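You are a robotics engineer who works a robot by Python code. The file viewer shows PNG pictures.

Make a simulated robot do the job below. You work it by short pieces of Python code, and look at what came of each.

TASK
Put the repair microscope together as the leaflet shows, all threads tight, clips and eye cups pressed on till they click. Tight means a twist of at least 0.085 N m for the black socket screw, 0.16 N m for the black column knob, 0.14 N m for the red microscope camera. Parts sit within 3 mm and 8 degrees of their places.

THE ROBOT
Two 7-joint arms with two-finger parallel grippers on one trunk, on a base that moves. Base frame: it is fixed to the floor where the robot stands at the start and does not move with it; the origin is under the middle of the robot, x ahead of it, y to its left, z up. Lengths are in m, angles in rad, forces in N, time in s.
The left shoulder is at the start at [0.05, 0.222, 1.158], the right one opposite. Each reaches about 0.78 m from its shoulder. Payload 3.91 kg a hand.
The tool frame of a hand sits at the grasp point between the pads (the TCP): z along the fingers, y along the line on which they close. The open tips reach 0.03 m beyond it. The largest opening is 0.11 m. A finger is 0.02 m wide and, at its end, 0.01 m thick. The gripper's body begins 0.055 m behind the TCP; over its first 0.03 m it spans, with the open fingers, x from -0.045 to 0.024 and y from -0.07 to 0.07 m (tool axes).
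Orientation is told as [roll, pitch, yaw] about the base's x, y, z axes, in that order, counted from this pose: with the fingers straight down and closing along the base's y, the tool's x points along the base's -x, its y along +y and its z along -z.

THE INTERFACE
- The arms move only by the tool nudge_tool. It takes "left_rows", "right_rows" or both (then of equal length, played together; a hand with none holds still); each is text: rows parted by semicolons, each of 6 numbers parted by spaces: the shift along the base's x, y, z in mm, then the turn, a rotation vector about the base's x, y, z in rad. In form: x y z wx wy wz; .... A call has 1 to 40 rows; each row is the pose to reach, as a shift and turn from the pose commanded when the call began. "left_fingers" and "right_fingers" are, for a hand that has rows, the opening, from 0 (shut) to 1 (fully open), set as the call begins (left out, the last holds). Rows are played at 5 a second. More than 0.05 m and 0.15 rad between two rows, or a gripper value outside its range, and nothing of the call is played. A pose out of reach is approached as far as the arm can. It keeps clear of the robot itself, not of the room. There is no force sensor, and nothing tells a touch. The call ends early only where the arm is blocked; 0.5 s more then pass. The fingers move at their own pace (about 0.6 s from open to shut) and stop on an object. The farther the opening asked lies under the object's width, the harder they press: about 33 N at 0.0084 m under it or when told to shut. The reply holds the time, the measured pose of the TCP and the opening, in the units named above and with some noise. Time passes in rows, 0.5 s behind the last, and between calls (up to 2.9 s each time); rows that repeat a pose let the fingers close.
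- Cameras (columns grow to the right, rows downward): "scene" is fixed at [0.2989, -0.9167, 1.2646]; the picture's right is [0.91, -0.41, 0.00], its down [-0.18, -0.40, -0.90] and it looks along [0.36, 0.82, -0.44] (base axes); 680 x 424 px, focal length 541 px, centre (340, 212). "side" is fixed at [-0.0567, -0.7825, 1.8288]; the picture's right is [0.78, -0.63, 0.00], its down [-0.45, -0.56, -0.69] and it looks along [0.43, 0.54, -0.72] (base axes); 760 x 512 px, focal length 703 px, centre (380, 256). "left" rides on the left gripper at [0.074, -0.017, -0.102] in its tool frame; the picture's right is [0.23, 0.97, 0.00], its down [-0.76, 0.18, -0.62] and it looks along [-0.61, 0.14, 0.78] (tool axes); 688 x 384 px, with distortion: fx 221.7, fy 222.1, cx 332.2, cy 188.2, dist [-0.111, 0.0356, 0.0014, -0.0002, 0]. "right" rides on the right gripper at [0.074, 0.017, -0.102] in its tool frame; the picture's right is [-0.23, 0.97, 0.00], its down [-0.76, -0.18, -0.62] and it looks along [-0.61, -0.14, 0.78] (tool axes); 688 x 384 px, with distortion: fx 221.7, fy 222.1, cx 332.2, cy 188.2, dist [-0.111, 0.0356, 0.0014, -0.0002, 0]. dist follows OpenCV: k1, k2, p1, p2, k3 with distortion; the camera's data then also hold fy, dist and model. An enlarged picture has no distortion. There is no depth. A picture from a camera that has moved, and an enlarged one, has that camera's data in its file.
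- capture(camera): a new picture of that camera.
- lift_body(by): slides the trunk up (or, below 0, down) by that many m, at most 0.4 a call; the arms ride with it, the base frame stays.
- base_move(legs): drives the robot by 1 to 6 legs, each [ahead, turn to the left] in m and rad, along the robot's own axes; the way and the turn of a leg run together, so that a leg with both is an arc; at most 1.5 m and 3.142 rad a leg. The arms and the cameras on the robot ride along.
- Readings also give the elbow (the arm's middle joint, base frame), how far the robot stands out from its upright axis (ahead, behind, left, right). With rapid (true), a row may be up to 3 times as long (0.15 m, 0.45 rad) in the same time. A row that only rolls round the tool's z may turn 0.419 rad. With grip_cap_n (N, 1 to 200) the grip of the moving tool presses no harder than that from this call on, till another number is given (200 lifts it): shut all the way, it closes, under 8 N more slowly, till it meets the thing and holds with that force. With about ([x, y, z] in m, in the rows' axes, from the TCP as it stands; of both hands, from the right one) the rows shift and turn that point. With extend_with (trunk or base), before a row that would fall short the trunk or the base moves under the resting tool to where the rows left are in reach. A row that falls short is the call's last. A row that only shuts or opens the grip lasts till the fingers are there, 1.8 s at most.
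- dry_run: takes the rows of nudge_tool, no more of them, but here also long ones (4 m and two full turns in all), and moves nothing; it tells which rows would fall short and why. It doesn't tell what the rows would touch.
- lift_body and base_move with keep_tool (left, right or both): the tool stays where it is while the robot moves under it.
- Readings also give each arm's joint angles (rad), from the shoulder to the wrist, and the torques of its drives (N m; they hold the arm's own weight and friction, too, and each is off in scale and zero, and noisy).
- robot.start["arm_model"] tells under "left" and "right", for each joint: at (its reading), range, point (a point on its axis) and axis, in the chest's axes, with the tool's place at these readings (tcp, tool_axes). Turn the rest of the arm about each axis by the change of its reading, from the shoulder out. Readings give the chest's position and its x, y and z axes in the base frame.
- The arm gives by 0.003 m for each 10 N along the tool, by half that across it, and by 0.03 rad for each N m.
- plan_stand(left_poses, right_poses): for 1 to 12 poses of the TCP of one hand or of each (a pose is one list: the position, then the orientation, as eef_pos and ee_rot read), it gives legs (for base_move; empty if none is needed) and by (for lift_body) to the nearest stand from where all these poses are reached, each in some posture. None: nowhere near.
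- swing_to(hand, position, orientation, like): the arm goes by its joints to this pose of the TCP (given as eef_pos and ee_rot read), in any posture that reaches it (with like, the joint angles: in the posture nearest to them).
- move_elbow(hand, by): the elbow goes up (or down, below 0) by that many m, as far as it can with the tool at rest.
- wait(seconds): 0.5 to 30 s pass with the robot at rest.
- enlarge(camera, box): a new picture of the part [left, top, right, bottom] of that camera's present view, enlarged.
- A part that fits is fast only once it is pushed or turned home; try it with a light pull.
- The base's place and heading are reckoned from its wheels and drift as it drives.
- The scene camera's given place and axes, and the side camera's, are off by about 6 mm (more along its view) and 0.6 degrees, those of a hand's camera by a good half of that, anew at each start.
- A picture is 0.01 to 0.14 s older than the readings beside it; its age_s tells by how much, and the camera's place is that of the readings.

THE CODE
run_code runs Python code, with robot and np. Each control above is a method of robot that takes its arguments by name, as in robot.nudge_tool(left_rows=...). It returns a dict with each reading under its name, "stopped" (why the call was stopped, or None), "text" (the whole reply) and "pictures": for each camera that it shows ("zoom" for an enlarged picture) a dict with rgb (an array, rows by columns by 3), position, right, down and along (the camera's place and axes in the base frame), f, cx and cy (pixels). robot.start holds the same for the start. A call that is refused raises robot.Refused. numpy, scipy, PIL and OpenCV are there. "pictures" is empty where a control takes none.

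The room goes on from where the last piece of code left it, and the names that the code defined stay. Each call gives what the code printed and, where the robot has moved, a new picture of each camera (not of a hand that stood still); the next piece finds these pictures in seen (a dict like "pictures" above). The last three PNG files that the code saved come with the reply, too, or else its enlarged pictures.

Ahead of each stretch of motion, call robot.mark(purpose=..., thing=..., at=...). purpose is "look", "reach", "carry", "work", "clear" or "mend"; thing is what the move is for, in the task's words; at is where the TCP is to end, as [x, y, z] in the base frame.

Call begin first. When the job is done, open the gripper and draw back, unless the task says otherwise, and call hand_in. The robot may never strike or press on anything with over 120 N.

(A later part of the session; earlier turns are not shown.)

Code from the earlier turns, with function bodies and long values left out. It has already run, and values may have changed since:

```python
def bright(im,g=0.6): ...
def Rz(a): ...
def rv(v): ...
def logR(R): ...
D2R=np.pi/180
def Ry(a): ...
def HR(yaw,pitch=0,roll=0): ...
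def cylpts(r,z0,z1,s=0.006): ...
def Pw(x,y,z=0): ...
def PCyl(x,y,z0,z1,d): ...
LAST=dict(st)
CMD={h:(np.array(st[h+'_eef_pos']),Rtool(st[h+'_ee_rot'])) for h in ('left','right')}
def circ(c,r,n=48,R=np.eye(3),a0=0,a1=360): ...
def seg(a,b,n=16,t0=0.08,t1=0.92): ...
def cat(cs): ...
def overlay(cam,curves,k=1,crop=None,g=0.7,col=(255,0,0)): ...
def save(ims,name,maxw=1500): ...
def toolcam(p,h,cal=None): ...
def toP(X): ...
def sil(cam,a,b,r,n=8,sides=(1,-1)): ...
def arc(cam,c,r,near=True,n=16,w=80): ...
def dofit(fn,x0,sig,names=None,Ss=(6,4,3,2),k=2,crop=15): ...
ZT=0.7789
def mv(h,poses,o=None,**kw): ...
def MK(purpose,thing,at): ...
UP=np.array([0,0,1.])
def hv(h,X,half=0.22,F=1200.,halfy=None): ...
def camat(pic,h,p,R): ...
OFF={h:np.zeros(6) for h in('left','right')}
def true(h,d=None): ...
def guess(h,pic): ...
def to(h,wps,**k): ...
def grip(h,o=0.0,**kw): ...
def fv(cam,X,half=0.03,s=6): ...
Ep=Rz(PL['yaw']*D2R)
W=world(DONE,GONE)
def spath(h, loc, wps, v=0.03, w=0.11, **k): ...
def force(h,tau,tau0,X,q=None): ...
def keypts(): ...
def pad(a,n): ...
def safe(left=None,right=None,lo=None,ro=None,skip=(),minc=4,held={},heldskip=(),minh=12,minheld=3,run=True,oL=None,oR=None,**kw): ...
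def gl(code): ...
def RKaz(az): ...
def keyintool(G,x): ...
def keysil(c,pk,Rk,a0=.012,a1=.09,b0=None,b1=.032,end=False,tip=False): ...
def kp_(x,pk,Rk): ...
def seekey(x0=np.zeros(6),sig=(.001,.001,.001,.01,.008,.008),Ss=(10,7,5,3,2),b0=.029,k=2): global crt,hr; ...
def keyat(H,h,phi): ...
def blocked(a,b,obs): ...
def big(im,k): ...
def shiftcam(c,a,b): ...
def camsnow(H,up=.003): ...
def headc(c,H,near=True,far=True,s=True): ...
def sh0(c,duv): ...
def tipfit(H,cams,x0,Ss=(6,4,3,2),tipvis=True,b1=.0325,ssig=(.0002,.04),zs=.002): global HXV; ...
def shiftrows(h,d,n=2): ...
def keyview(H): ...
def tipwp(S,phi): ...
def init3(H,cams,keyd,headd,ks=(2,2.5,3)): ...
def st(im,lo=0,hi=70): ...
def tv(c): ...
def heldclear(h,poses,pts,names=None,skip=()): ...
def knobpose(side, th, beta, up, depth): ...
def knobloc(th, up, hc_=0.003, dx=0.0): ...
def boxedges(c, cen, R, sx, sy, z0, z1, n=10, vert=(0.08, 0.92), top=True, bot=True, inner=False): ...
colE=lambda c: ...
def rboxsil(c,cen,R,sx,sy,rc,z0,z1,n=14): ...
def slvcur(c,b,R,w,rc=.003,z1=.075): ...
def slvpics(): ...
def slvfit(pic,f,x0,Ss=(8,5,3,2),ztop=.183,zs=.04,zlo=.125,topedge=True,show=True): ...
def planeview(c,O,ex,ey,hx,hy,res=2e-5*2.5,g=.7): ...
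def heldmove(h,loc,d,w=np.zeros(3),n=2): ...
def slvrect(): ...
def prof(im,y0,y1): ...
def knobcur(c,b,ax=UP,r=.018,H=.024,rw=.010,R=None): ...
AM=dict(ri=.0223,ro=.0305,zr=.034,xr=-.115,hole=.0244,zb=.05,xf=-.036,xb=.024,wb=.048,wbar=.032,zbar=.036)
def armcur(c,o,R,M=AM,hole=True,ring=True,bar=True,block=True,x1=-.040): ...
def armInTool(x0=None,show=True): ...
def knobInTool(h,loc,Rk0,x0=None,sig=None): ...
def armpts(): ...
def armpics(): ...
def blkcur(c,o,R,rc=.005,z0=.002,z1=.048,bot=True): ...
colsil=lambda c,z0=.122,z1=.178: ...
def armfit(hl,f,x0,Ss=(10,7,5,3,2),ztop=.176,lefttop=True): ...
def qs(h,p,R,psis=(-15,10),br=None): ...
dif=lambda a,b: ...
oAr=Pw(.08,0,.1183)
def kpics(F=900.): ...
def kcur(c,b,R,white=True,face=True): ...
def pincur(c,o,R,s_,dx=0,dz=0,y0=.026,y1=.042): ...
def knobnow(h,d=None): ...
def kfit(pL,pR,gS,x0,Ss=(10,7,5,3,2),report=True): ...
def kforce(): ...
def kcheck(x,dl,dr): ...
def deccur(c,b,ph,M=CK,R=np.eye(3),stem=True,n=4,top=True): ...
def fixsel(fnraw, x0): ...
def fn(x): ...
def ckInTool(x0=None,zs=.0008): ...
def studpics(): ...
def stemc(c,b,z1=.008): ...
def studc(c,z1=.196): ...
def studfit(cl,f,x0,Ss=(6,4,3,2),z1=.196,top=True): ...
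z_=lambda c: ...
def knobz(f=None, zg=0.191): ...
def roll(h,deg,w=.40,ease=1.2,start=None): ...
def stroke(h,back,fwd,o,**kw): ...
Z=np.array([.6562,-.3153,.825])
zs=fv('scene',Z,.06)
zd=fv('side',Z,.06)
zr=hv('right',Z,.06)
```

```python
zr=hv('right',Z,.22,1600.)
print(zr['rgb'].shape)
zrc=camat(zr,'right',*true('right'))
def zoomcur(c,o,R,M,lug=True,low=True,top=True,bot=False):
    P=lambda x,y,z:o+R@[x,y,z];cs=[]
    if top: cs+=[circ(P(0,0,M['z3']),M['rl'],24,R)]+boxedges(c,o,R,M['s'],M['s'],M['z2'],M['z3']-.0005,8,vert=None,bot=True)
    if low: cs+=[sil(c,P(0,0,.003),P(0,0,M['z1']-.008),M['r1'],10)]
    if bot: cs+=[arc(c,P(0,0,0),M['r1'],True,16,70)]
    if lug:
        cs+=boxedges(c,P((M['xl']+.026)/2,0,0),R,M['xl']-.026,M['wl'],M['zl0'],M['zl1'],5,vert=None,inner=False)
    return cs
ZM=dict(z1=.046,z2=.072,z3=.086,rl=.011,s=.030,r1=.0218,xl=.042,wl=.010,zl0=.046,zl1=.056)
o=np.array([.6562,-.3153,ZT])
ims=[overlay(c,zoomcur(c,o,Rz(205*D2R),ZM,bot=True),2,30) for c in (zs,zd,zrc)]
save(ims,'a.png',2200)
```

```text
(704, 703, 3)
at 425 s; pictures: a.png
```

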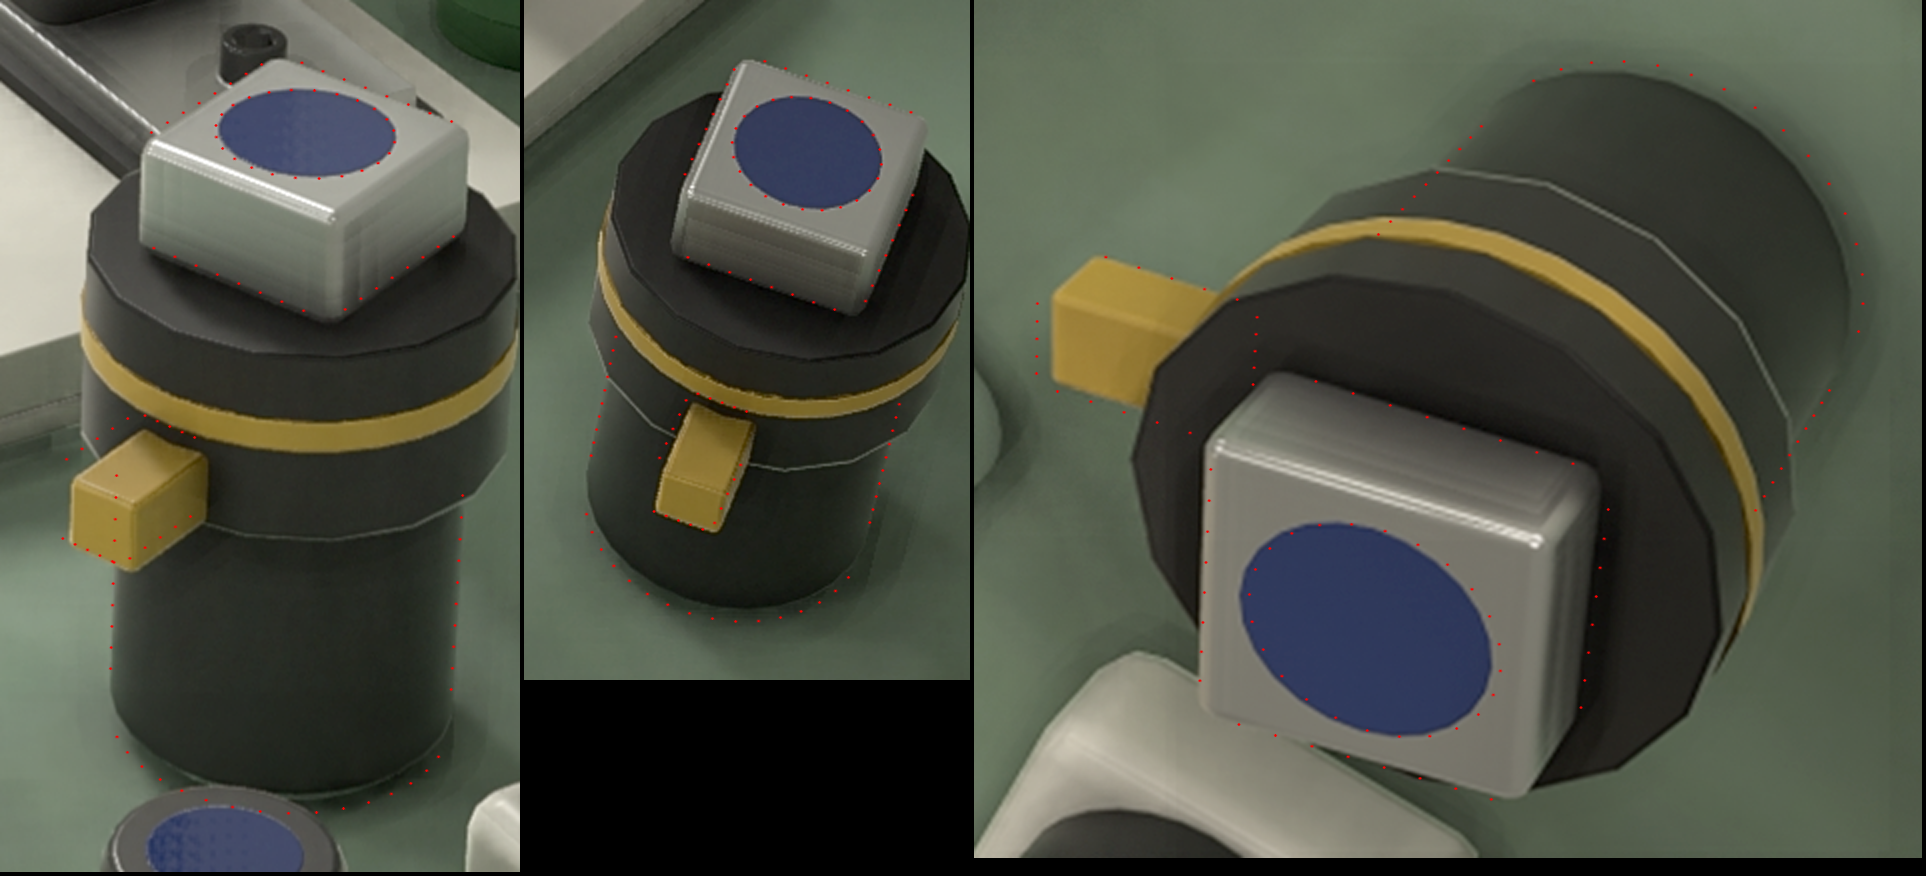

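```python
def poly(c,r,N,ph,R,ks,n=4):
    V=lambda k:np.asarray(c)+R@[r*np.cos(ph+2*np.pi*k/N),r*np.sin(ph+2*np.pi*k/N),0]
    return cat([seg(V(k),V(k+1),n,.2,.8) for k in ks])
def zoomcur(c,o,R,M,lug=True,low=True,top=True,band=False,zlo=(.004,.030)):
    P=lambda x,y,z:o+R@[x,y,z];cs=[]
    if top: cs+=[circ(P(0,0,M['z3']),M['rl'],24,R)]+boxedges(c,o,R,M['s'],M['s'],M['z2'],M['z3']-.0005,8,vert=None,bot=True)
    if low: cs+=[sil(c,P(0,0,zlo[0]),P(0,0,zlo[1]),M['r1'],10)]
    if band:
        d=R.T@(c['position']-o);a=np.arctan2(d[1],d[0])/D2R
        for z in (M['zb0'],M['zb1']): cs+=[circ(P(0,0,z),M['rb'],16,R,a0=a-band,a1=a+band)]
    if lug:
        cs+=boxedges(c,P((M['xl']+.029)/2,0,0),R,M['xl']-.029,M['wl'],M['zl0'],M['zl1'],5,vert=(.15,.85),inner=False)
    return cs
nm='z1 z2 z3 rl s r1 xl wl zl0 zl1 zb0 zb1 rb'.split()
ZM=dict(z1=.046,z2=.072,z3=.086,rl=.011,s=.0295,r1=.0218,xl=.041,wl=.009,zl0=.046,zl1=.0545,zb0=.058,zb1=.062,rb=.0272)
def fn(x):
    M=dict(zip(nm,x[9:]));o=np.array([x[0],x[1],ZT]);R=Rz(x[2]*D2R)
    cams=[shiftcam(zs,x[3],x[4]),shiftcam(zd,x[5],x[6]),shiftcam(zrc,x[7],x[8])]
    return [(c,cat(zoomcur(c,o,R,M,band=45,low=(i<2),zlo=(.003,.022 if i else .035)))) for i,c in enumerate(cams)]
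x0=[.6562,-.3153,205]+[0]*6+[ZM[k] for k in nm]
x,ims=dofit(fn,x0,[.002,.002,2]+[.0004]*4+[.0008]*2+[.001]*len(nm),'x y yaw a b c d e f '+' '.join(nm),Ss=(8,6,4,3,2))
save(ims,'a.png',2200)
```

```text
{'inl': 0.87, 'rms': 0.38} x=0.6560 y=-0.3156 yaw=206.3864 a=-0.0002 b=-0.0003 c=0.0001 d=0.0000 e=0.0001 f=0.0005 z1=0.0460 z2=0.0716 z3=0.0866 rl=0.0109 s=0.0292 r1=0.0218 xl=0.0408 wl=0.0100 zl0=0.0452 zl1=0.0544 zb0=0.0576 zb1=0.0620 rb=0.0272
at 425 s; pictures: a.png
```

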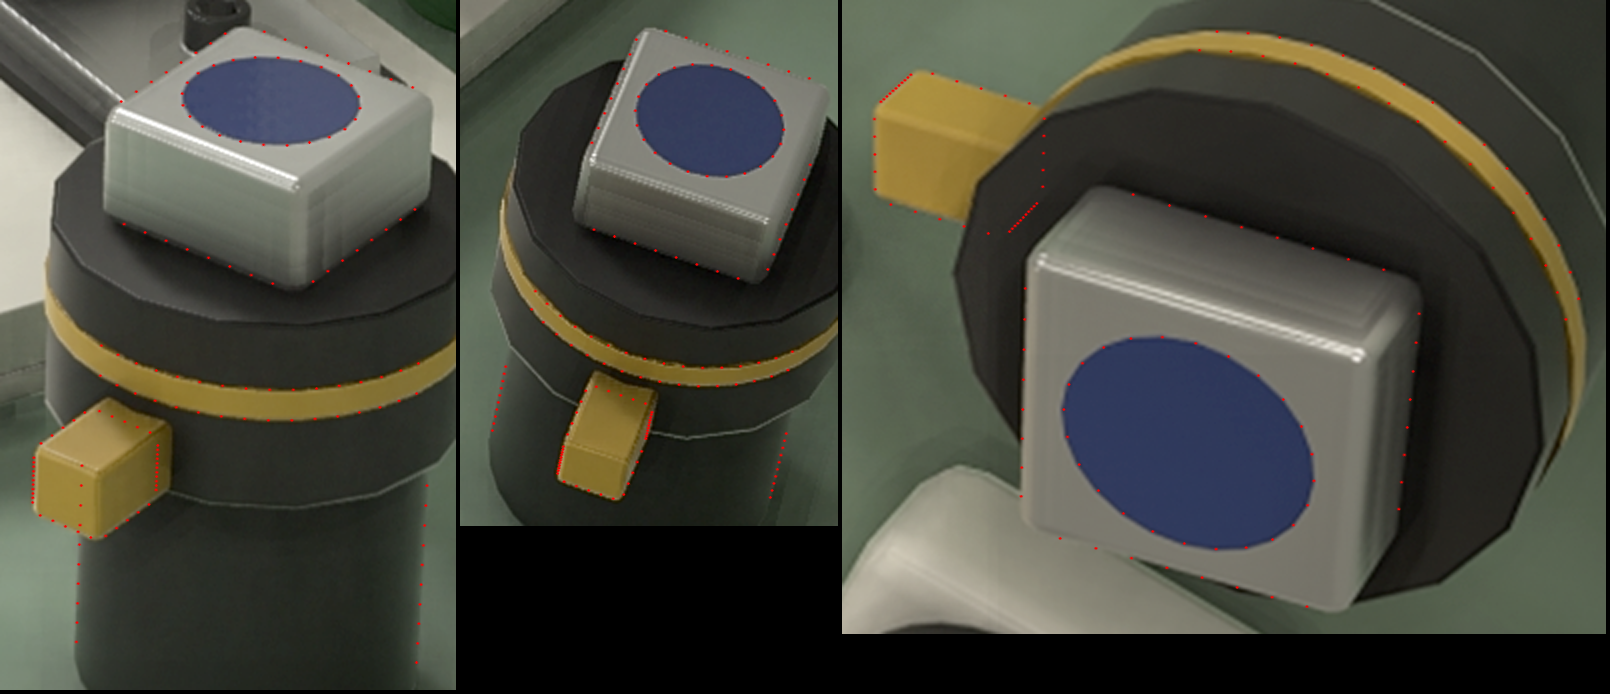

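```python
ZM=dict(zip(nm,x[9:]));ZM['z1']=.045;ZO=np.array([x[0],x[1],ZT]);ZY=x[2]
W['A_cknob']=PCyl(.08,0,.186,.217,.037)
p0,R0r=true('right');print(p0,np.arctan2(-R0r[1,0],-R0r[0,0])/D2R, toP(p0))
Rg=HR(ZY-180);pg=ZO+UP*(ZM['z2']+.002+.030)
print(LAST['right_joint angles'],LAST['right_elbow'])
print(qs('right',pg,Rg));print(qs('right',Pw(-.035,0,.21),HR(185)))
```

```text
[ 0.705  -0.163   1.0253] -30.999999999999986 [ 0.0797 -0.0005  0.2284]
[1.868, 0.429, -1.806, 1.496, 1.848, -1.485, 1.567] [0.5383, -0.3992, 1.2331]
[[1.8, 1.2, -1.6, 0.4], [1.8, 1.5, -1.3, 0.4]]
[[2.0, 1.6, -1.8, -1.8], [2.0, 1.8, -1.4, -1.9]]
at 425 s; pictures: none, as the robot has not moved
```

```python
p1=p0+UP*.026
MK('clear','black column knob',p1)
ok=safe(right=[CMD['right']]+shiftrows('right',UP*.026,2),ro=.05,skip=('A_cknob','A_stud'),quiet=True)
if ok:
    MK('reach','zoom body',pg)
    rows=to('right',[(p1+np.array([-.004,-.02,.008]),HR(-25)),(np.array([.664,-.29,1.03]),HR(15)),(pg+UP*.06,Rg),(pg,Rg)])
    ok=safe(right=rows,ro=.05,skip=('zoom',))
print(LAST['right_joint angles'],LAST['right_elbow'])
```

```text
right 3 rows; clear 14.7 ('tip', 'A_column') row 0.5; 
hands 106 row 1; every row is in reach
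right 14 rows; clear 7.9 ('tip', 'A_cknob') row 4.0; 
hands 122 row 1; every row is in reach
t=429.5 right pos [ 0.6556 -0.3151  0.8825] err mm [-0.2  1.  -1.4] mrad [-1.  3. -4.] open 0.0494 q [ 1.62  0.91 -1.92  1.8   1.53 -1.26  0.44] tau [9.92, -0.18, 6.18, 0.9, 0.11, 0.03, 0.05]
[1.625, 0.913, -1.922, 1.805, 1.531, -1.264, 0.445] [0.4695, -0.5182, 1.1607]
at 430 s; pictures: scene, right, side
```

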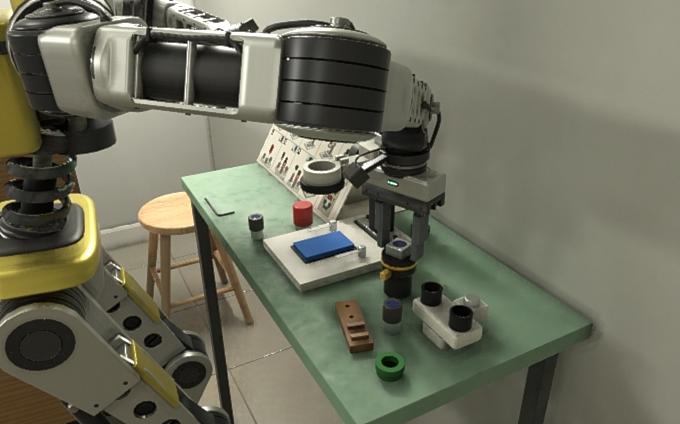

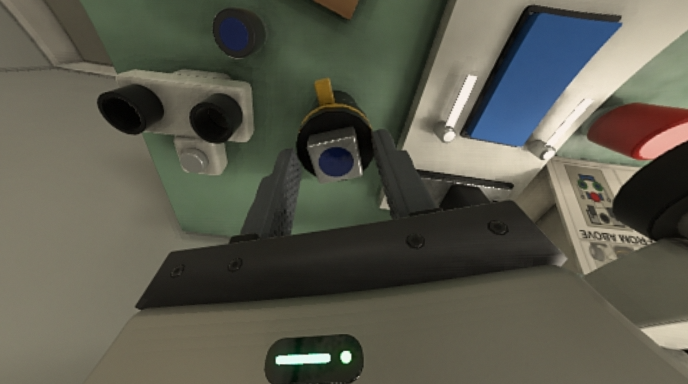

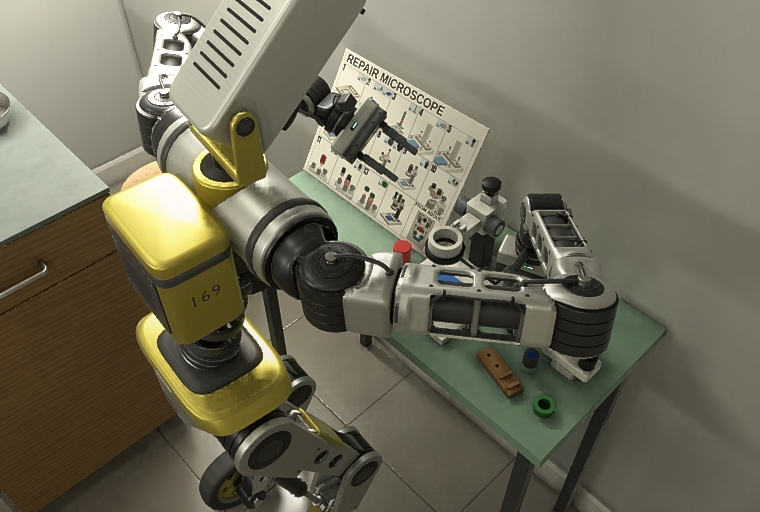

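```python
pz=hv('right',ZO+UP*.06,.3,1300.)
OFF['right']=guess('right',pz);print(OFF['right'])
def zfit(pic,h,o0,R0z,M=None,low=True,band=45,zlo=(.003,.02),k=1,sig=(.002,.002,.002,.02,.02,.03)):
    M=M or ZM;c=toolcam(pic,h)
    fn=lambda x:[(c,cat(zoomcur(c,o0+x[:3],rv(x[3:6])@R0z,M,band=band,low=low,zlo=zlo)))]
    x,ims=dofit(fn,np.zeros(6),sig,'x y z rx ry rz',Ss=(14,10,6,4,2),k=k)
    return o0+x[:3],rv(x[3:6])@R0z,ims
p,R=true('right');o_t=(ZO-p)@R;R_t=R.T@Rz(ZY*D2R)
o1,R1,ims=zfit(pz,'right',o_t,R_t,sig=(.002,.002,.001,.004,.004,.02))
print(o1,o1+R1[:,2]*.08,logR(R1@R_t.T))
phead=hv('right',np.array([.67,-.43,.81]),.55,900.);pheadc=camat(phead,'right',*true('right'))
save(ims+[bright(phead['rgb'],.7)],'a.png',2000)
```

```text
[-0.0002  0.0001 -0.0013 -0.003   0.0035 -0.0039]
{'inl': 0.61, 'rms': 0.45} x=-0.0001 y=0.0003 z=0.0004 rx=0.0005 ry=-0.0029 rz=0.0086
[-0.0007  0.0007  0.1041] [-0.0004  0.0006  0.0241] [ 0.0005 -0.0029  0.0086]
at 430 s; pictures: a.png
```

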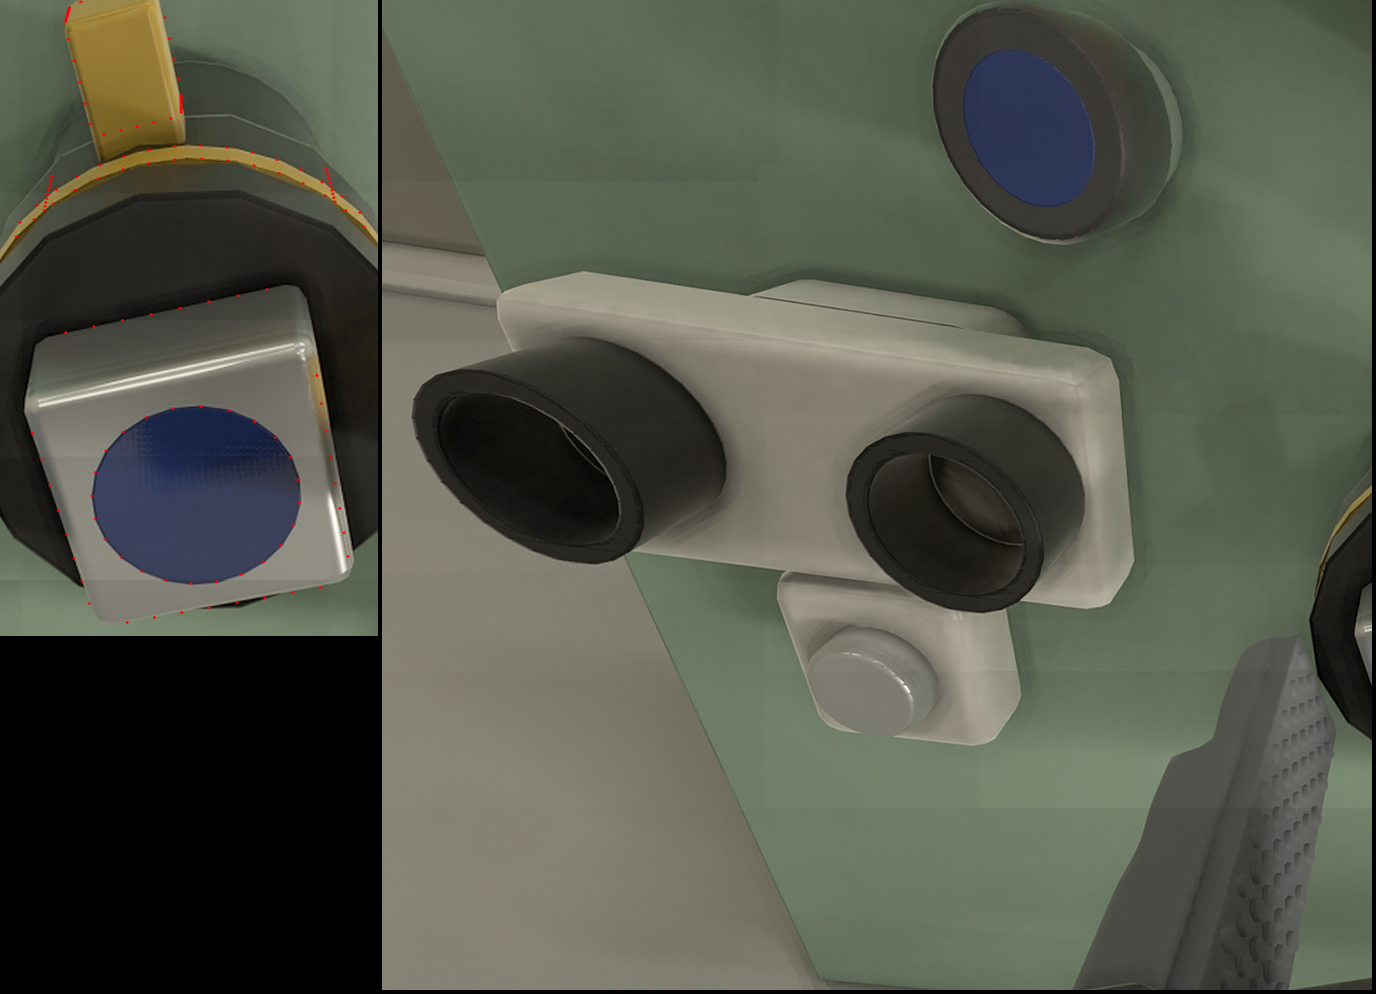

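```python
grip('right',0.)
print(LAST['right_opening'])
zloc=np.array([o1[0],0.0,o1[2]]);Rzl=R_t.copy()
# zoom in tool frame: square to the fingers
Rzl=np.diag([1,-1,-1.]) if R_t[0,0]>0 else np.diag([-1,1,-1.]);print(np.round(R_t,3))
def zoompts(o,R):
    P=np.vstack([cylpts(np.zeros(3),UP*.045,.022),cylpts(UP*.045,UP*.072,.0275)]) if False else None
    a=np.linspace(0,2*np.pi,20,endpoint=False);Q=[np.c_[r*np.cos(a),r*np.sin(a),0*a+z] for r,z in((.022,0),(.011,0),(.022,.02),(.0275,.045),(.0275,.07))]
    Q.append(np.array([[.041,s*.005,z] for s in(1,-1) for z in(.045,.055)]));return o+np.vstack(Q)@R.T
zp=zoompts(zloc,Rzl)
RING=Pw(-.035,0,.152);Rpl=HR(180+4.97)
if .026<LAST['right_opening']<.031:
    W.pop('zoom',None)
    S=RING+UP*.008
    MK('carry','zoom body',S-Rpl@zloc)
    b=ZO
    rows=spath('right',zloc,[(b+UP*.05,HR(ZY-180+10)),(np.array([.635,-.285,ZT+.17]),HR(95)),(RING+np.array([.006,-.03,.03]),HR(165)),(RING+UP*.024,HR(182)),(S,Rpl)],v=.032,w=.135)
    ok=safe(right=rows,held={'right':zp},heldskip=('table',))
    print(LAST['right_joint angles'],LAST['right_elbow'])
```

```text
t=430.5 right pos [ 0.6554 -0.3155  0.8838] err mm [-0.4  0.6 -0.1] mrad [-1.  1. -4.] open 0.0295 q [ 1.63  0.91 -1.92  1.81  1.53 -1.26  0.45] tau [10.0, 0.18, 6.14, 0.9, 0.12, -0.04, 0.07]
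0.0295
[[ 1.    -0.005  0.001]
 [-0.005 -1.    -0.002]
 [ 0.001  0.002 -1.   ]]
right 23 rows; clear 44.1 ('body', 'A_knobR') row 0.5; held (7.5, 'A_armring', 23.0); 
hands 113 row 23; every row is in reach
t=435.6 right pos [ 0.5911 -0.1707  1.0623] err mm [-0.5  1.8  0. ] mrad [-3. -1. -2.] open 0.0295 q [ 1.85  0.62 -1.57  1.98  1.84 -1.63 -1.85] tau [10.19, -0.28, 6.55, -0.68, 0.03, 0.07, 0.13]
[1.852, 0.618, -1.566, 1.981, 1.841, -1.632, -1.85] [0.5176, -0.4485, 1.2297]
at 436 s; pictures: scene, right, side
```

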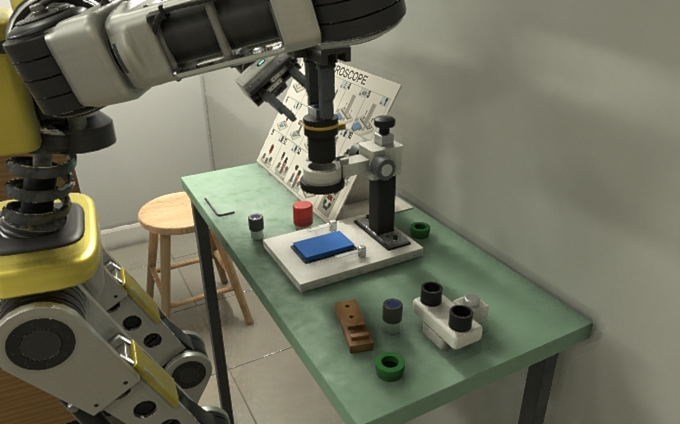

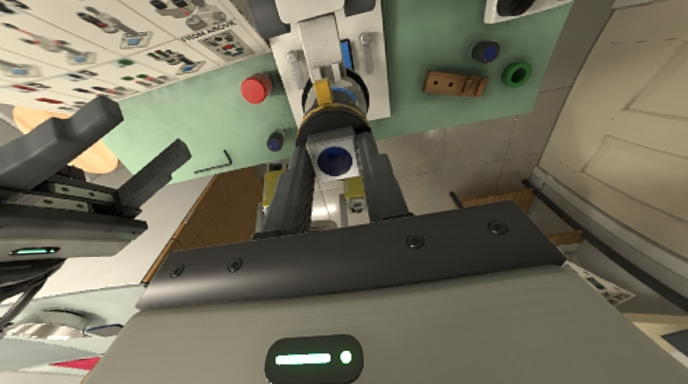

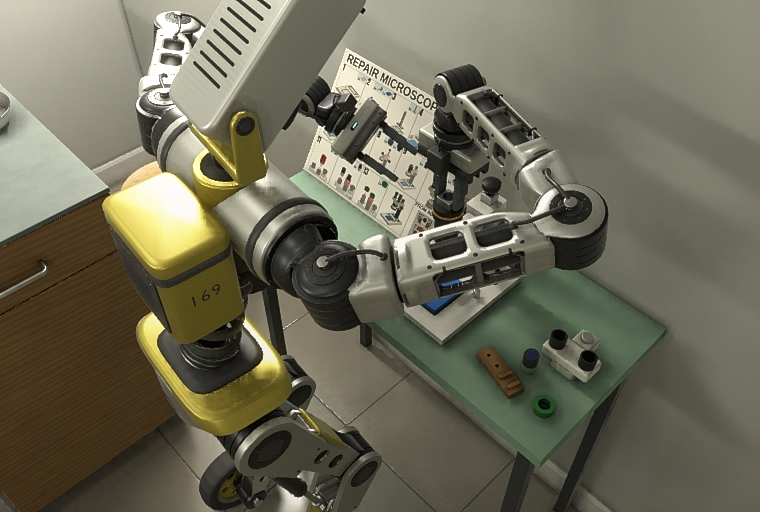

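```python
def ringpics(X,half=.062):
    s=fv('scene',X,half);l=hv('left',X,.33,1200.);r=hv('right',X+Ep[:,0]*.012,.3,1300.)
    OFF['right']=guess('right',r)
    return s,camat(l,'left',*true('left')),camat(r,'right',*true('right')),r
cs,cl,cr,rawr=ringpics(RING+UP*.02)
print(OFF['right'],AM)
p,R=true('right');oz=p+R@zloc;Rz_=R@Rzl;print(toP(oz),logR(Ep.T@Rz_))
ims=[overlay(c,zoomcur(c,oz,Rz_,ZM,band=45)+armcur(c,oAr,Ep,hole=False,block=False)+[circ(oz,ZM['r1'],40,Rz_)],1,None) for c in (cs,cl,cr)]
save(ims,'a.png',2300)
```

```text
[-0.0001  0.0015 -0.0008 -0.0019 -0.0024 -0.0016] {'ri': np.float64(0.022310842935650565), 'ro': np.float64(0.02988811692956915), 'zr': np.float64(0.03399183843135535), 'xr': -0.115, 'hole': np.float64(0.024546787920103248), 'zb': np.float64(0.050111366654416276), 'xf': np.float64(-0.03587598415726455), 'xb': np.float64(0.024166363371688745), 'wb': np.float64(0.04805525024463387), 'wbar': np.float64(0.03202294214074158), 'zbar': np.float64(0.03292806144125493)}
[-0.0342  0.0015  0.1604] [ 0.0005 -0.0059  0.0023]
at 436 s; pictures: none, as the robot has not moved
```

```python
save(ims,'b.png',2300)
```

```text
at 436 s; pictures: none, as the robot has not moved
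```

```python
import os
print([i.shape for i in ims],os.getcwd(),os.path.getsize('b.png'))
save(ims[:1],'a.png',2300);save(ims[1:2],'b.png',2300);save(ims[2:],'c.png',2300)
```

```text
[(480, 480, 3), (792, 792, 3), (780, 780, 3)] /workdir/runs/start0 1617785
at 436 s; pictures: a.png, b.png, c.png
```

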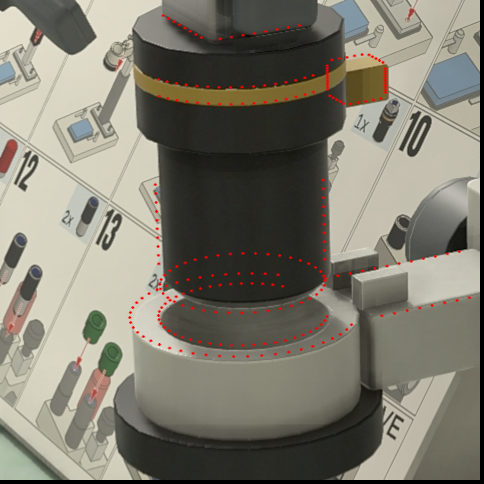

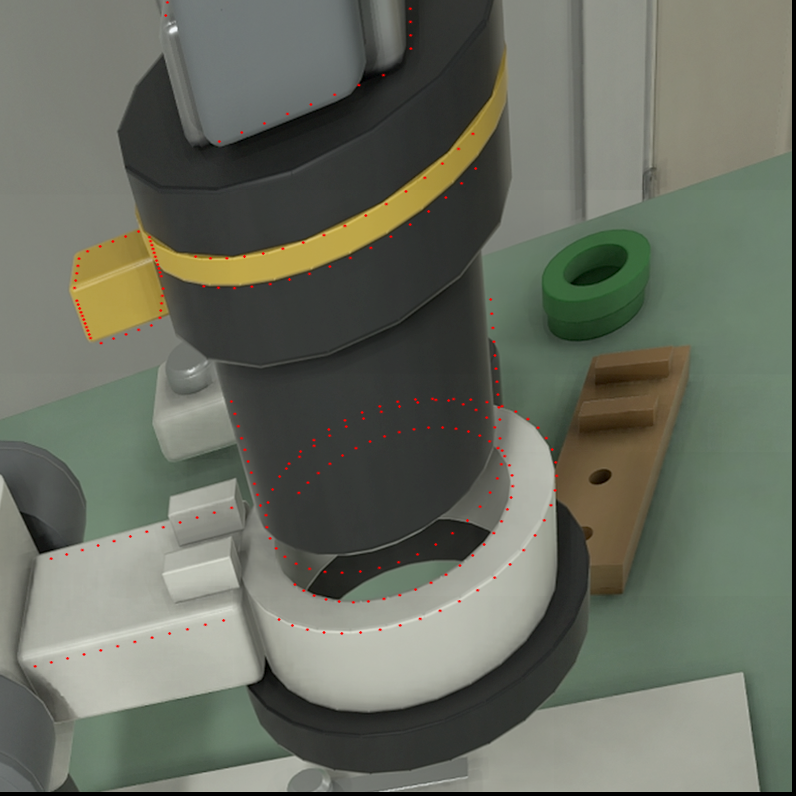

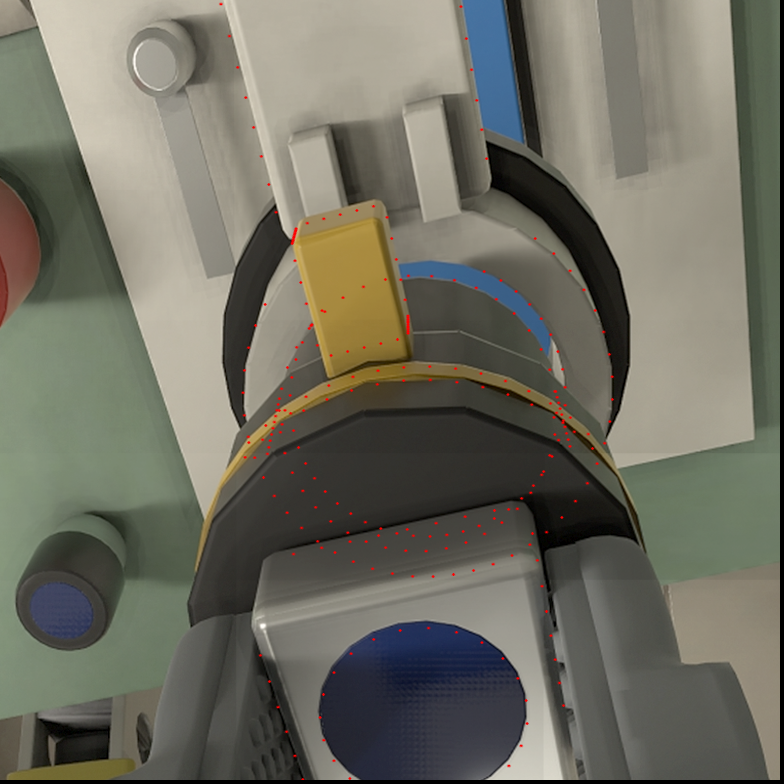

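```python
RA=Ep@Ry(-.010) if False else Ep
RG=oAr+Ep@[AM['xr'],0,AM['zr']]
def azi(c,o,R): d=R.T@(c['position']-o);return np.arctan2(d[1],d[0])/D2R
def zr_curves(k,c,o,R,zc,gap):
    P=lambda x,y,z:o+R@[x,y,z];a=azi(c,o,R);ar=azi(c,RG,Ep);cs=[]
    for z in (ZM['zb0'],ZM['zb1']): cs+=[circ(P(0,0,z),ZM['rb'],14,R,a0=a-50,a1=a+50)] if k!='r' or z==ZM['zb1'] else []
    if k in 'sl':
        cs+=[sil(c,P(0,0,.016 if k=='s' else .02),P(0,0,.036 if k=='s' else .031),ZM['r1'],10)]
        if gap>-.001: cs+=[circ(P(0,0,zc),ZM['r1'],20,R,a0=a-60,a1=a+60)]
        cs+=[circ(RG,AM['ri'],20,Ep,a0=ar-65,a1=ar+65),circ(RG-UP*.0003,AM['ro'],14,Ep,a0=ar-50,a1=ar+50),sil(c,RG-UP*.002,RG-UP*.016,AM['ro'],8,sides=((-1,) if k=='s' else (1,)))]
        cs+=[seg(P(.031,s_*ZM['wl']/2,z),P(.040,s_*ZM['wl']/2,z),5) for s_,z in (((1,ZM['zl1']),(-1,ZM['zl0'])) if k=='s' else ((-1,ZM['zl1']),(1,ZM['zl0'])))]
    else:
        cs+=[circ(P(0,0,ZM['z3']),ZM['rl'],16,R,a0=-100,a1=100)]
        cs+=[seg(P(.029,s_*ZM['wl']/2,ZM['zl1']-.0005),P(.040,s_*ZM['wl']/2,ZM['zl1']-.0005),8) for s_ in(1,-1)]
        if gap>-.001: cs+=[circ(P(0,0,zc),ZM['r1'],14,R,a0=-60,a1=-5),circ(RG,AM['ri'],14,Ep,a0=-60,a1=-8)]
        cs+=[circ(RG-UP*.0003,AM['ro'],10,Ep,a0=a0,a1=a1) for a0,a1 in((-85,-40),(45,75))]
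        cs+=[seg(oAr+Ep@[-.082,s_*AM['wbar']/2,AM['zbar']-.0005],oAr+Ep@[-.062,s_*AM['wbar']/2,AM['zbar']-.0005],8,0,1) for s_ in(1,-1)]
    return cat(cs)
def zjoint(cams,o0,R0z,zc=.0025,szc=.001,k=1):
    gap=(o0-RG)[2]
    def fn(x):
        o=o0+Ep@x[:3];R=rv(Ep@x[3:6])@R0z
        return [(shiftcam(c,*x[7+2*i:9+2*i]),zr_curves(kk,c,o,R,x[6],gap)) for i,(kk,c) in enumerate(cams)]
    x,ims=dofit(fn,np.r_[np.zeros(6),zc,np.zeros(2*len(cams))],[.0015,.0015,.001,.008,.008,.01,szc]+[.001]*2*len(cams),'x y z rx ry rz zc a b c d e f',Ss=(9,6,4,3,2),k=k)
    o=o0+Ep@x[:3];R=rv(Ep@x[3:6])@R0z;print('zoom bottom rel. ring top mm',np.round((o-RG)@Ep*1000,2),'tilt mrad',np.round(logR(Ep.T@R)*1000,1))
    return o,R,x,ims
oz1,Rz1,xx,ims=zjoint([('s',cs),('l',cl),('r',cr)],oz,Rz_)
save(ims,'a.png',1600)
```

```text
{'inl': 0.71, 'rms': 0.45} x=0.0008 y=-0.0001 z=0.0003 rx=-0.0033 ry=0.0016 rz=0.0037 zc=0.0033 a=-0.0004 b=-0.0010 c=0.0002 d=0.0003 e=-0.0003 f=-0.0002
zoom bottom rel. ring top mm [1.56 1.38 8.43] tilt mrad [-2.7 -4.3  6. ]
at 436 s; pictures: a.png
```

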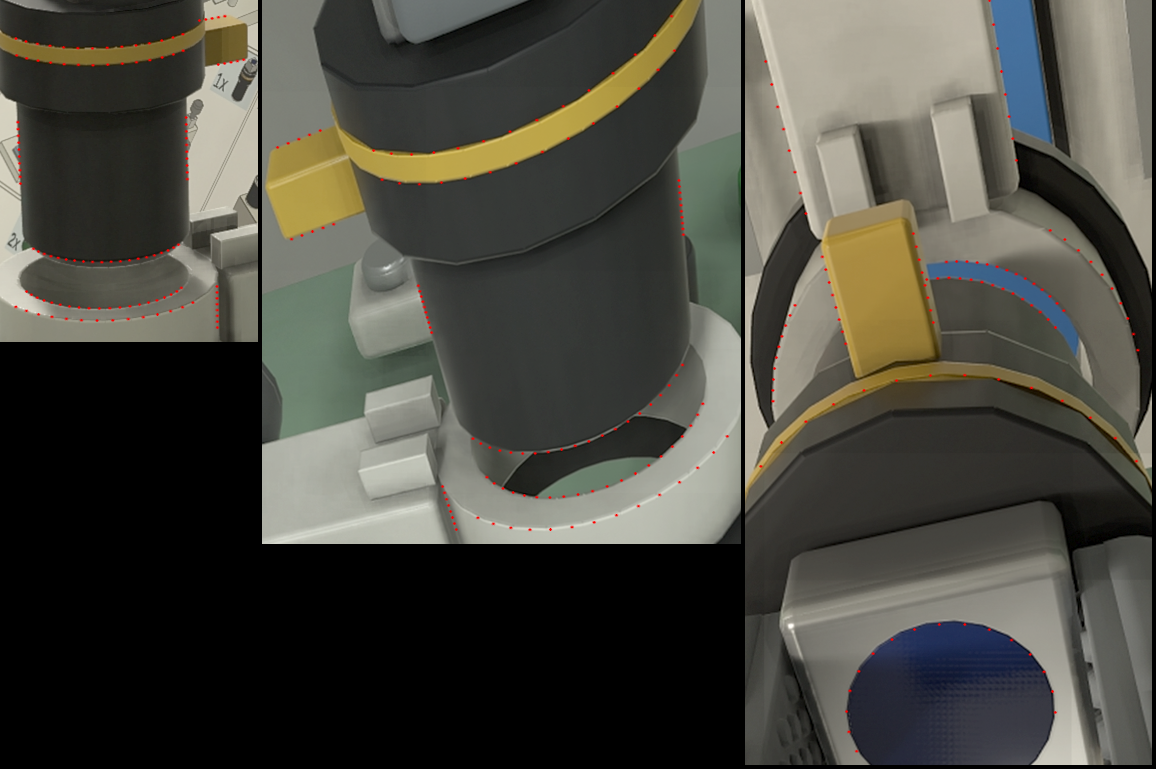

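```python
def zr_curves(k,c,o,R,zc,gap,r1=None):
    r1=r1 or ZM['r1'];P=lambda x,y,z:o+R@[x,y,z];a=azi(c,o,R);ar=azi(c,RG,Ep);cs=[]
    for z in (ZM['zb0'],ZM['zb1']): cs+=[circ(P(0,0,z),ZM['rb'],14,R,a0=a-50,a1=a+50)] if k!='r' or z==ZM['zb1'] else []
    if k in 'sl':
        if gap>-.012: cs+=[sil(c,P(0,0,max(.014,.012-gap)),P(0,0,.036 if k=='s' else .031),r1,10)]
        if gap>-.001: cs+=[circ(P(0,0,zc),r1,20,R,a0=a-60,a1=a+60)]
        cs+=[circ(RG,AM['ri'],20,Ep,a0=ar-65,a1=ar+65),circ(RG-UP*.0003,AM['ro'],14,Ep,a0=ar-50,a1=ar+50),sil(c,RG-UP*.002,RG-UP*.016,AM['ro'],8,sides=((1,) if k=='s' else (-1,)))]
        cs+=[seg(P(.031,s_*ZM['wl']/2,z),P(.040,s_*ZM['wl']/2,z),5) for s_,z in (((1,ZM['zl1']),(-1,ZM['zl0'])) if k=='s' else ((-1,ZM['zl1']),(1,ZM['zl0'])))]
    else:
        cs+=[circ(P(0,0,ZM['z3']),ZM['rl'],16,R,a0=-100,a1=100)]
        cs+=[seg(P(.029,s_*ZM['wl']/2,ZM['zl1']-.0005),P(.040,s_*ZM['wl']/2,ZM['zl1']-.0005),8) for s_ in(1,-1)]
        if gap>-.001: cs+=[circ(P(0,0,zc),r1,14,R,a0=-60,a1=-5),circ(RG,AM['ri'],14,Ep,a0=-60,a1=-8)]
        cs+=[circ(RG-UP*.0003,AM['ro'],10,Ep,a0=a0,a1=a1) for a0,a1 in((-85,-40),(45,75))]
        cs+=[seg(oAr+Ep@[-.082,s_*AM['wbar']/2,AM['zbar']-.0005],oAr+Ep@[-.062,s_*AM['wbar']/2,AM['zbar']-.0005],8,0,1) for s_ in(1,-1)]
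    return cat(cs)
def zjoint(cams,o0,R0z,zc=.003,szc=.001,sr=.0005,k=1):
    gap=(o0-RG)[2]
    def fn(x):
        o=o0+Ep@x[:3];R=rv(Ep@x[3:6])@R0z
        return [(shiftcam(c,*x[8+2*i:10+2*i]),zr_curves(kk,c,o,R,x[6],gap,x[7])) for i,(kk,c) in enumerate(cams)]
    x,ims=dofit(fn,np.r_[np.zeros(6),zc,ZM['r1'],np.zeros(2*len(cams))],[.0015,.0015,.001,.008,.008,.01,szc,sr]+[.001]*2*len(cams),'x y z rx ry rz zc r1 a b c d e f',Ss=(9,6,4,3,2),k=k)
    o=o0+Ep@x[:3];R=rv(Ep@x[3:6])@R0z;print('zoom bottom rel. ring top mm',np.round((o-RG)@Ep*1000,2),'tilt mrad',np.round(logR(Ep.T@R)*1000,1))
    return o,R,x,ims
oz1,Rz1,xx,ims=zjoint([('s',cs),('l',cl),('r',cr)],oz,Rz_)
save([big(ims[0],2)]+ims[1:],'a.png',1600)
```

```text
{'inl': 0.75, 'rms': 0.46} x=0.0007 y=-0.0001 z=0.0002 rx=-0.0033 ry=0.0024 rz=0.0030 zc=0.0034 r1=0.0219 a=-0.0005 b=-0.0010 c=0.0003 d=0.0003 e=-0.0003 f=-0.0002
zoom bottom rel. ring top mm [1.47 1.4  8.38] tilt mrad [-2.7 -3.5  5.4]
at 436 s; pictures: a.png
```

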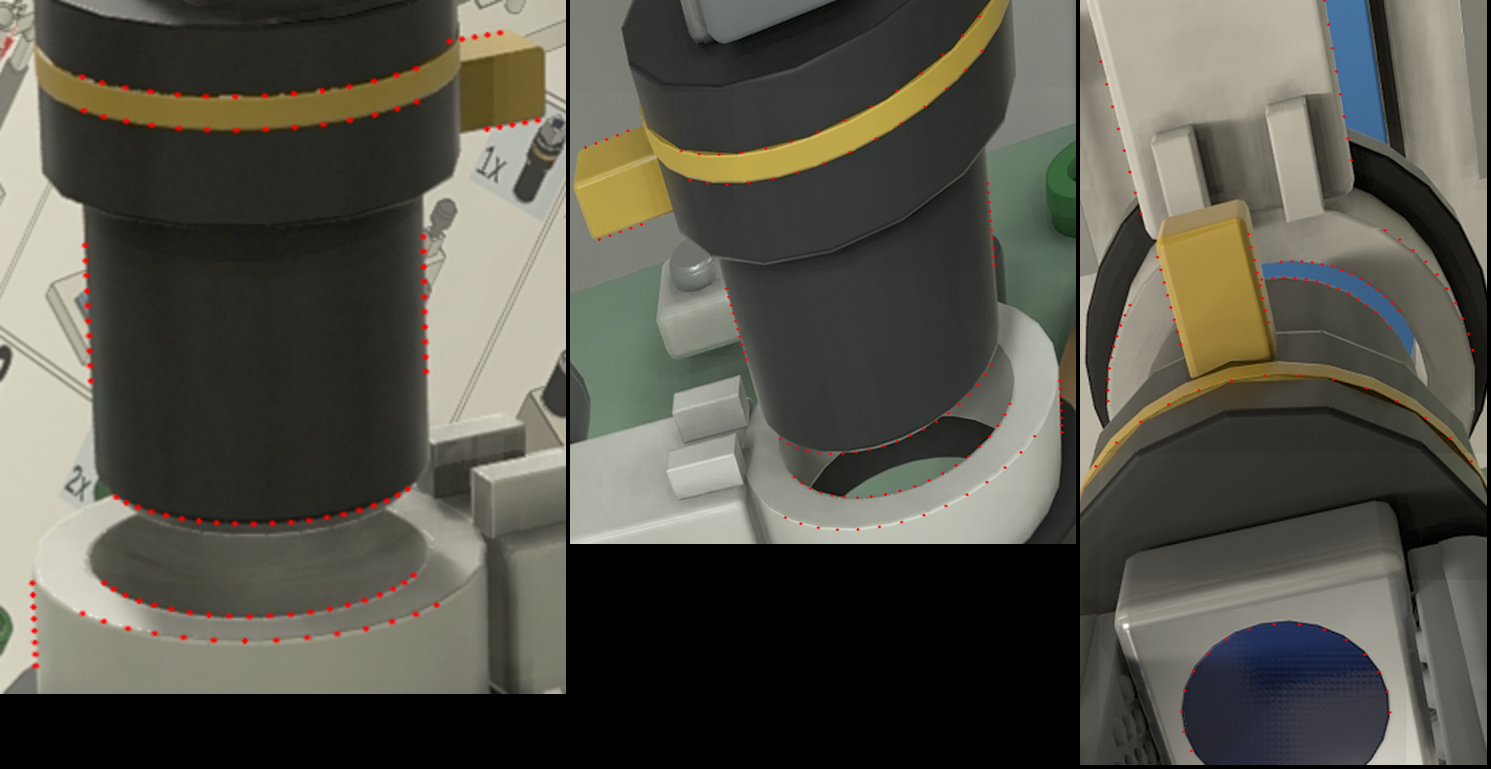

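```python
p,R=true('right');zloc=(oz1-p)@R;Rzl=R.T@Rz1
MK('carry','zoom body',p-UP*.053)
rows=heldmove('right',zloc,Ep@[-.0013,-.0012,-.0095],Ep@[.0025,-.004,-.005],3)
rows[0]=(rows[0][0]+Ep@[-.0005,-.0005,0],rows[0][1]);rows[1]=(rows[1][0]+Ep@[-.0004,-.0004,0],rows[1][1])
mv('right',rows)
cs,cl,cr,rawr=ringpics(RING+UP*.015)
p,R=true('right')
oz1,Rz1,xx,ims=zjoint([('s',cs),('l',cl),('r',cr)],p+R@zloc,R@Rzl,zc=.0034,szc=.0001,sr=.0001)
save([big(ims[0],2)]+ims[1:],'a.png',1600)
```

```text
t=436.5 right pos [ 0.5898 -0.1744  1.0521] err mm [-0.2 -0.3 -0.7] mrad [ 2. -3.  3.] open 0.0295 q [ 1.83  0.63 -1.57  2.    1.82 -1.61 -1.84] tau [10.19, 0.5, 7.04, -0.35, 0.13, 0.09, 0.04]
{'inl': 0.75, 'rms': 0.46} x=0.0000 y=0.0001 z=-0.0002 rx=-0.0025 ry=-0.0025 rz=0.0005 zc=0.0034 r1=0.0218 a=-0.0006 b=-0.0010 c=0.0004 d=0.0005 e=-0.0005 f=0.0000
zoom bottom rel. ring top mm [ 0.35 -0.15 -1.38] tilt mrad [  2.2 -10.7   5.2]
at 437 s; pictures: scene, right, side, a.png
```

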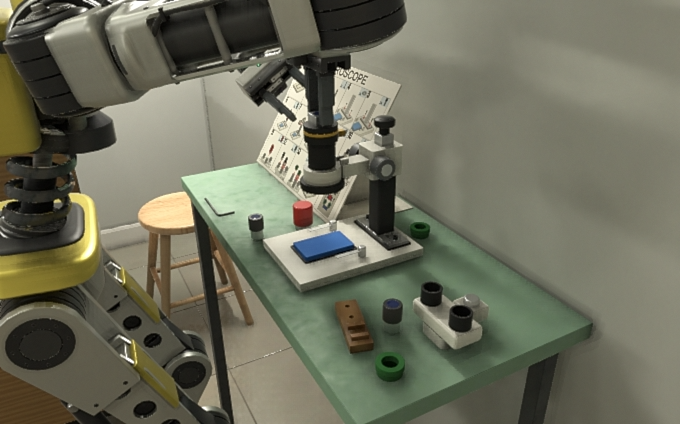

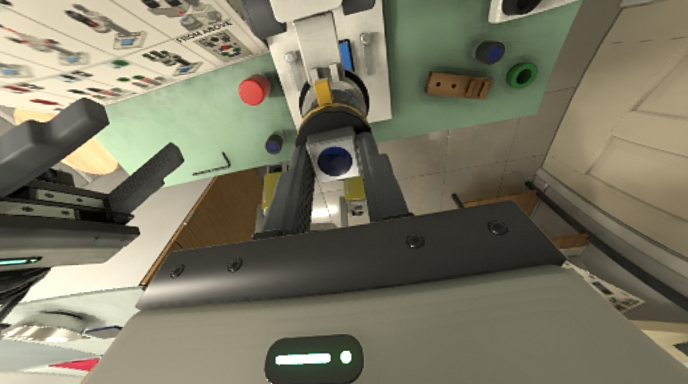

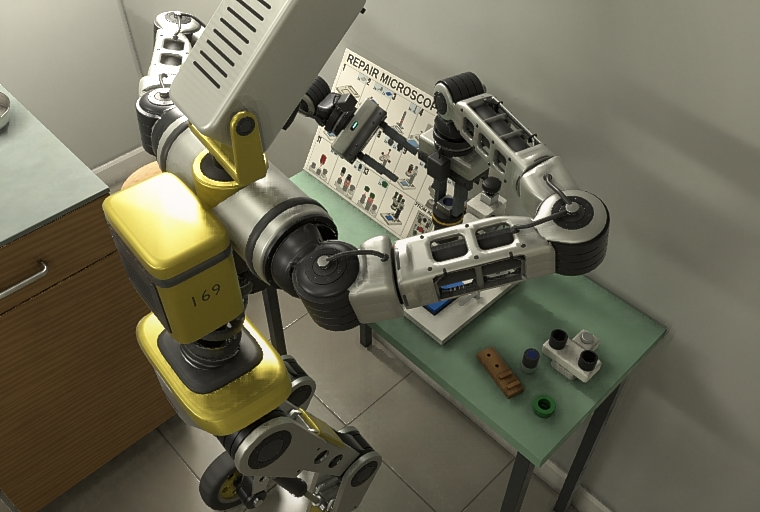

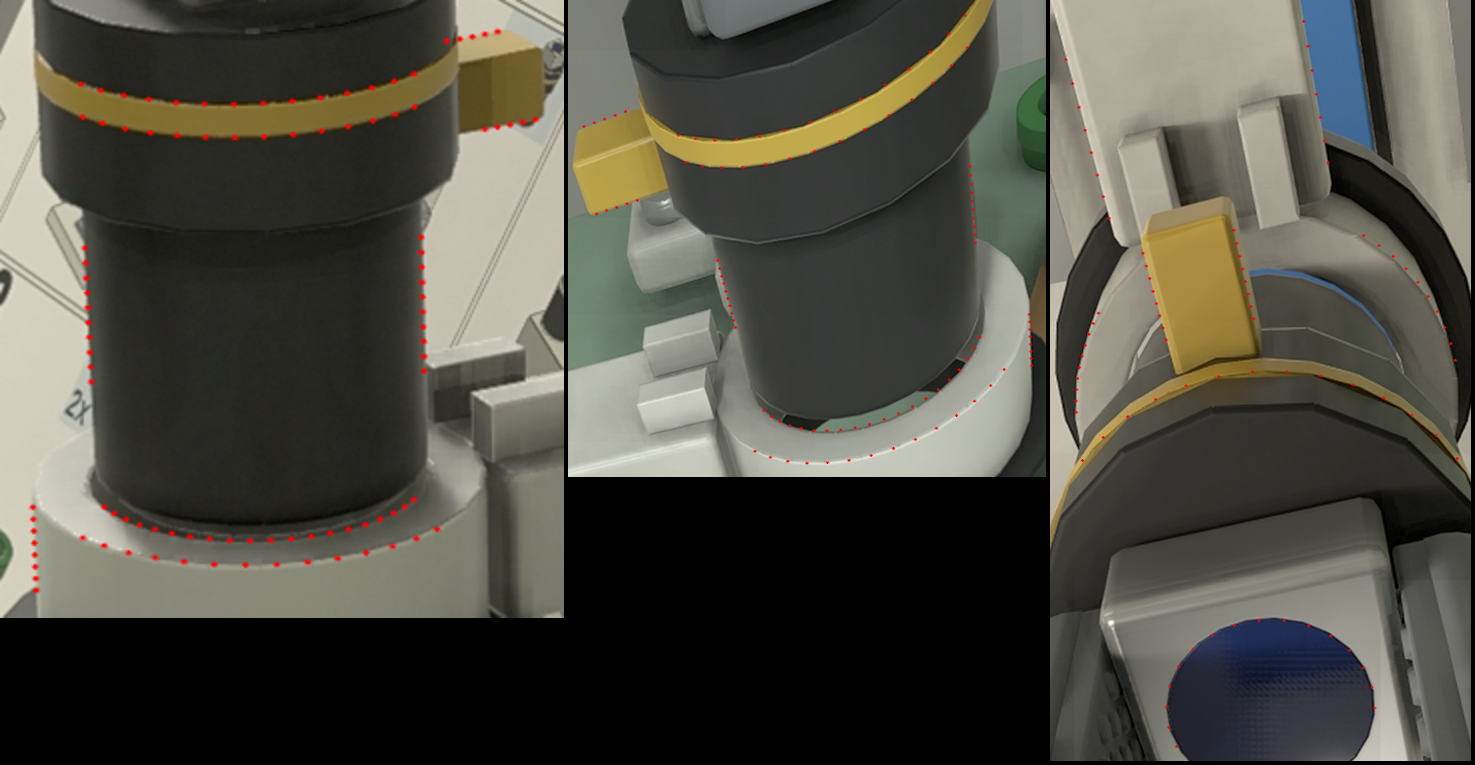

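```python
p,R=true('right');zloc=(oz1-p)@R;Rzl=R.T@Rz1
ax=Ep@np.array([-.008,0,1.]);tau0=np.array(LAST['right_joint torques'])
mv('right',shiftrows('right',-ax*.008+Ep@[-.0002,0,0],2))
F,res=force('right',LAST['right_joint torques'],tau0,p+R@zloc);print(F)
ez=(np.array(LAST['right_eef_pos'])-CMD['right'][0])[2]
cs=fv('scene',RING+UP*.012,.062)
p,R=true('right')
oz2,Rz2,xx,ims=zjoint([('s',cs)],p+R@zloc,R@Rzl,zc=.0034,szc=.0001,sr=.0001)
save([big(ims[0],2)],'a.png',1600)
```

```text
t=437.3 right pos [ 0.5894 -0.1728  1.0453] err mm [-0.5  1.3  0.5] mrad [ 2. -3.  3.] open 0.0295 q [ 1.82  0.64 -1.58  2.01  1.8  -1.6  -1.84] tau [10.21, 0.63, 6.74, -0.66, 0.07, 0.07, 0.05]
[-0.3093  0.1626  0.5544]
{'inl': 0.96, 'rms': 0.39} x=-0.0004 y=0.0000 z=0.0001 rx=0.0008 ry=0.0001 rz=0.0003 zc=0.0034 r1=0.0218 a=-0.0005 b=-0.0010
zoom bottom rel. ring top mm [-0.24 -0.13 -9.27] tilt mrad [  3.  -10.6   5.4]
at 437 s; pictures: scene, right, side, a.png
```

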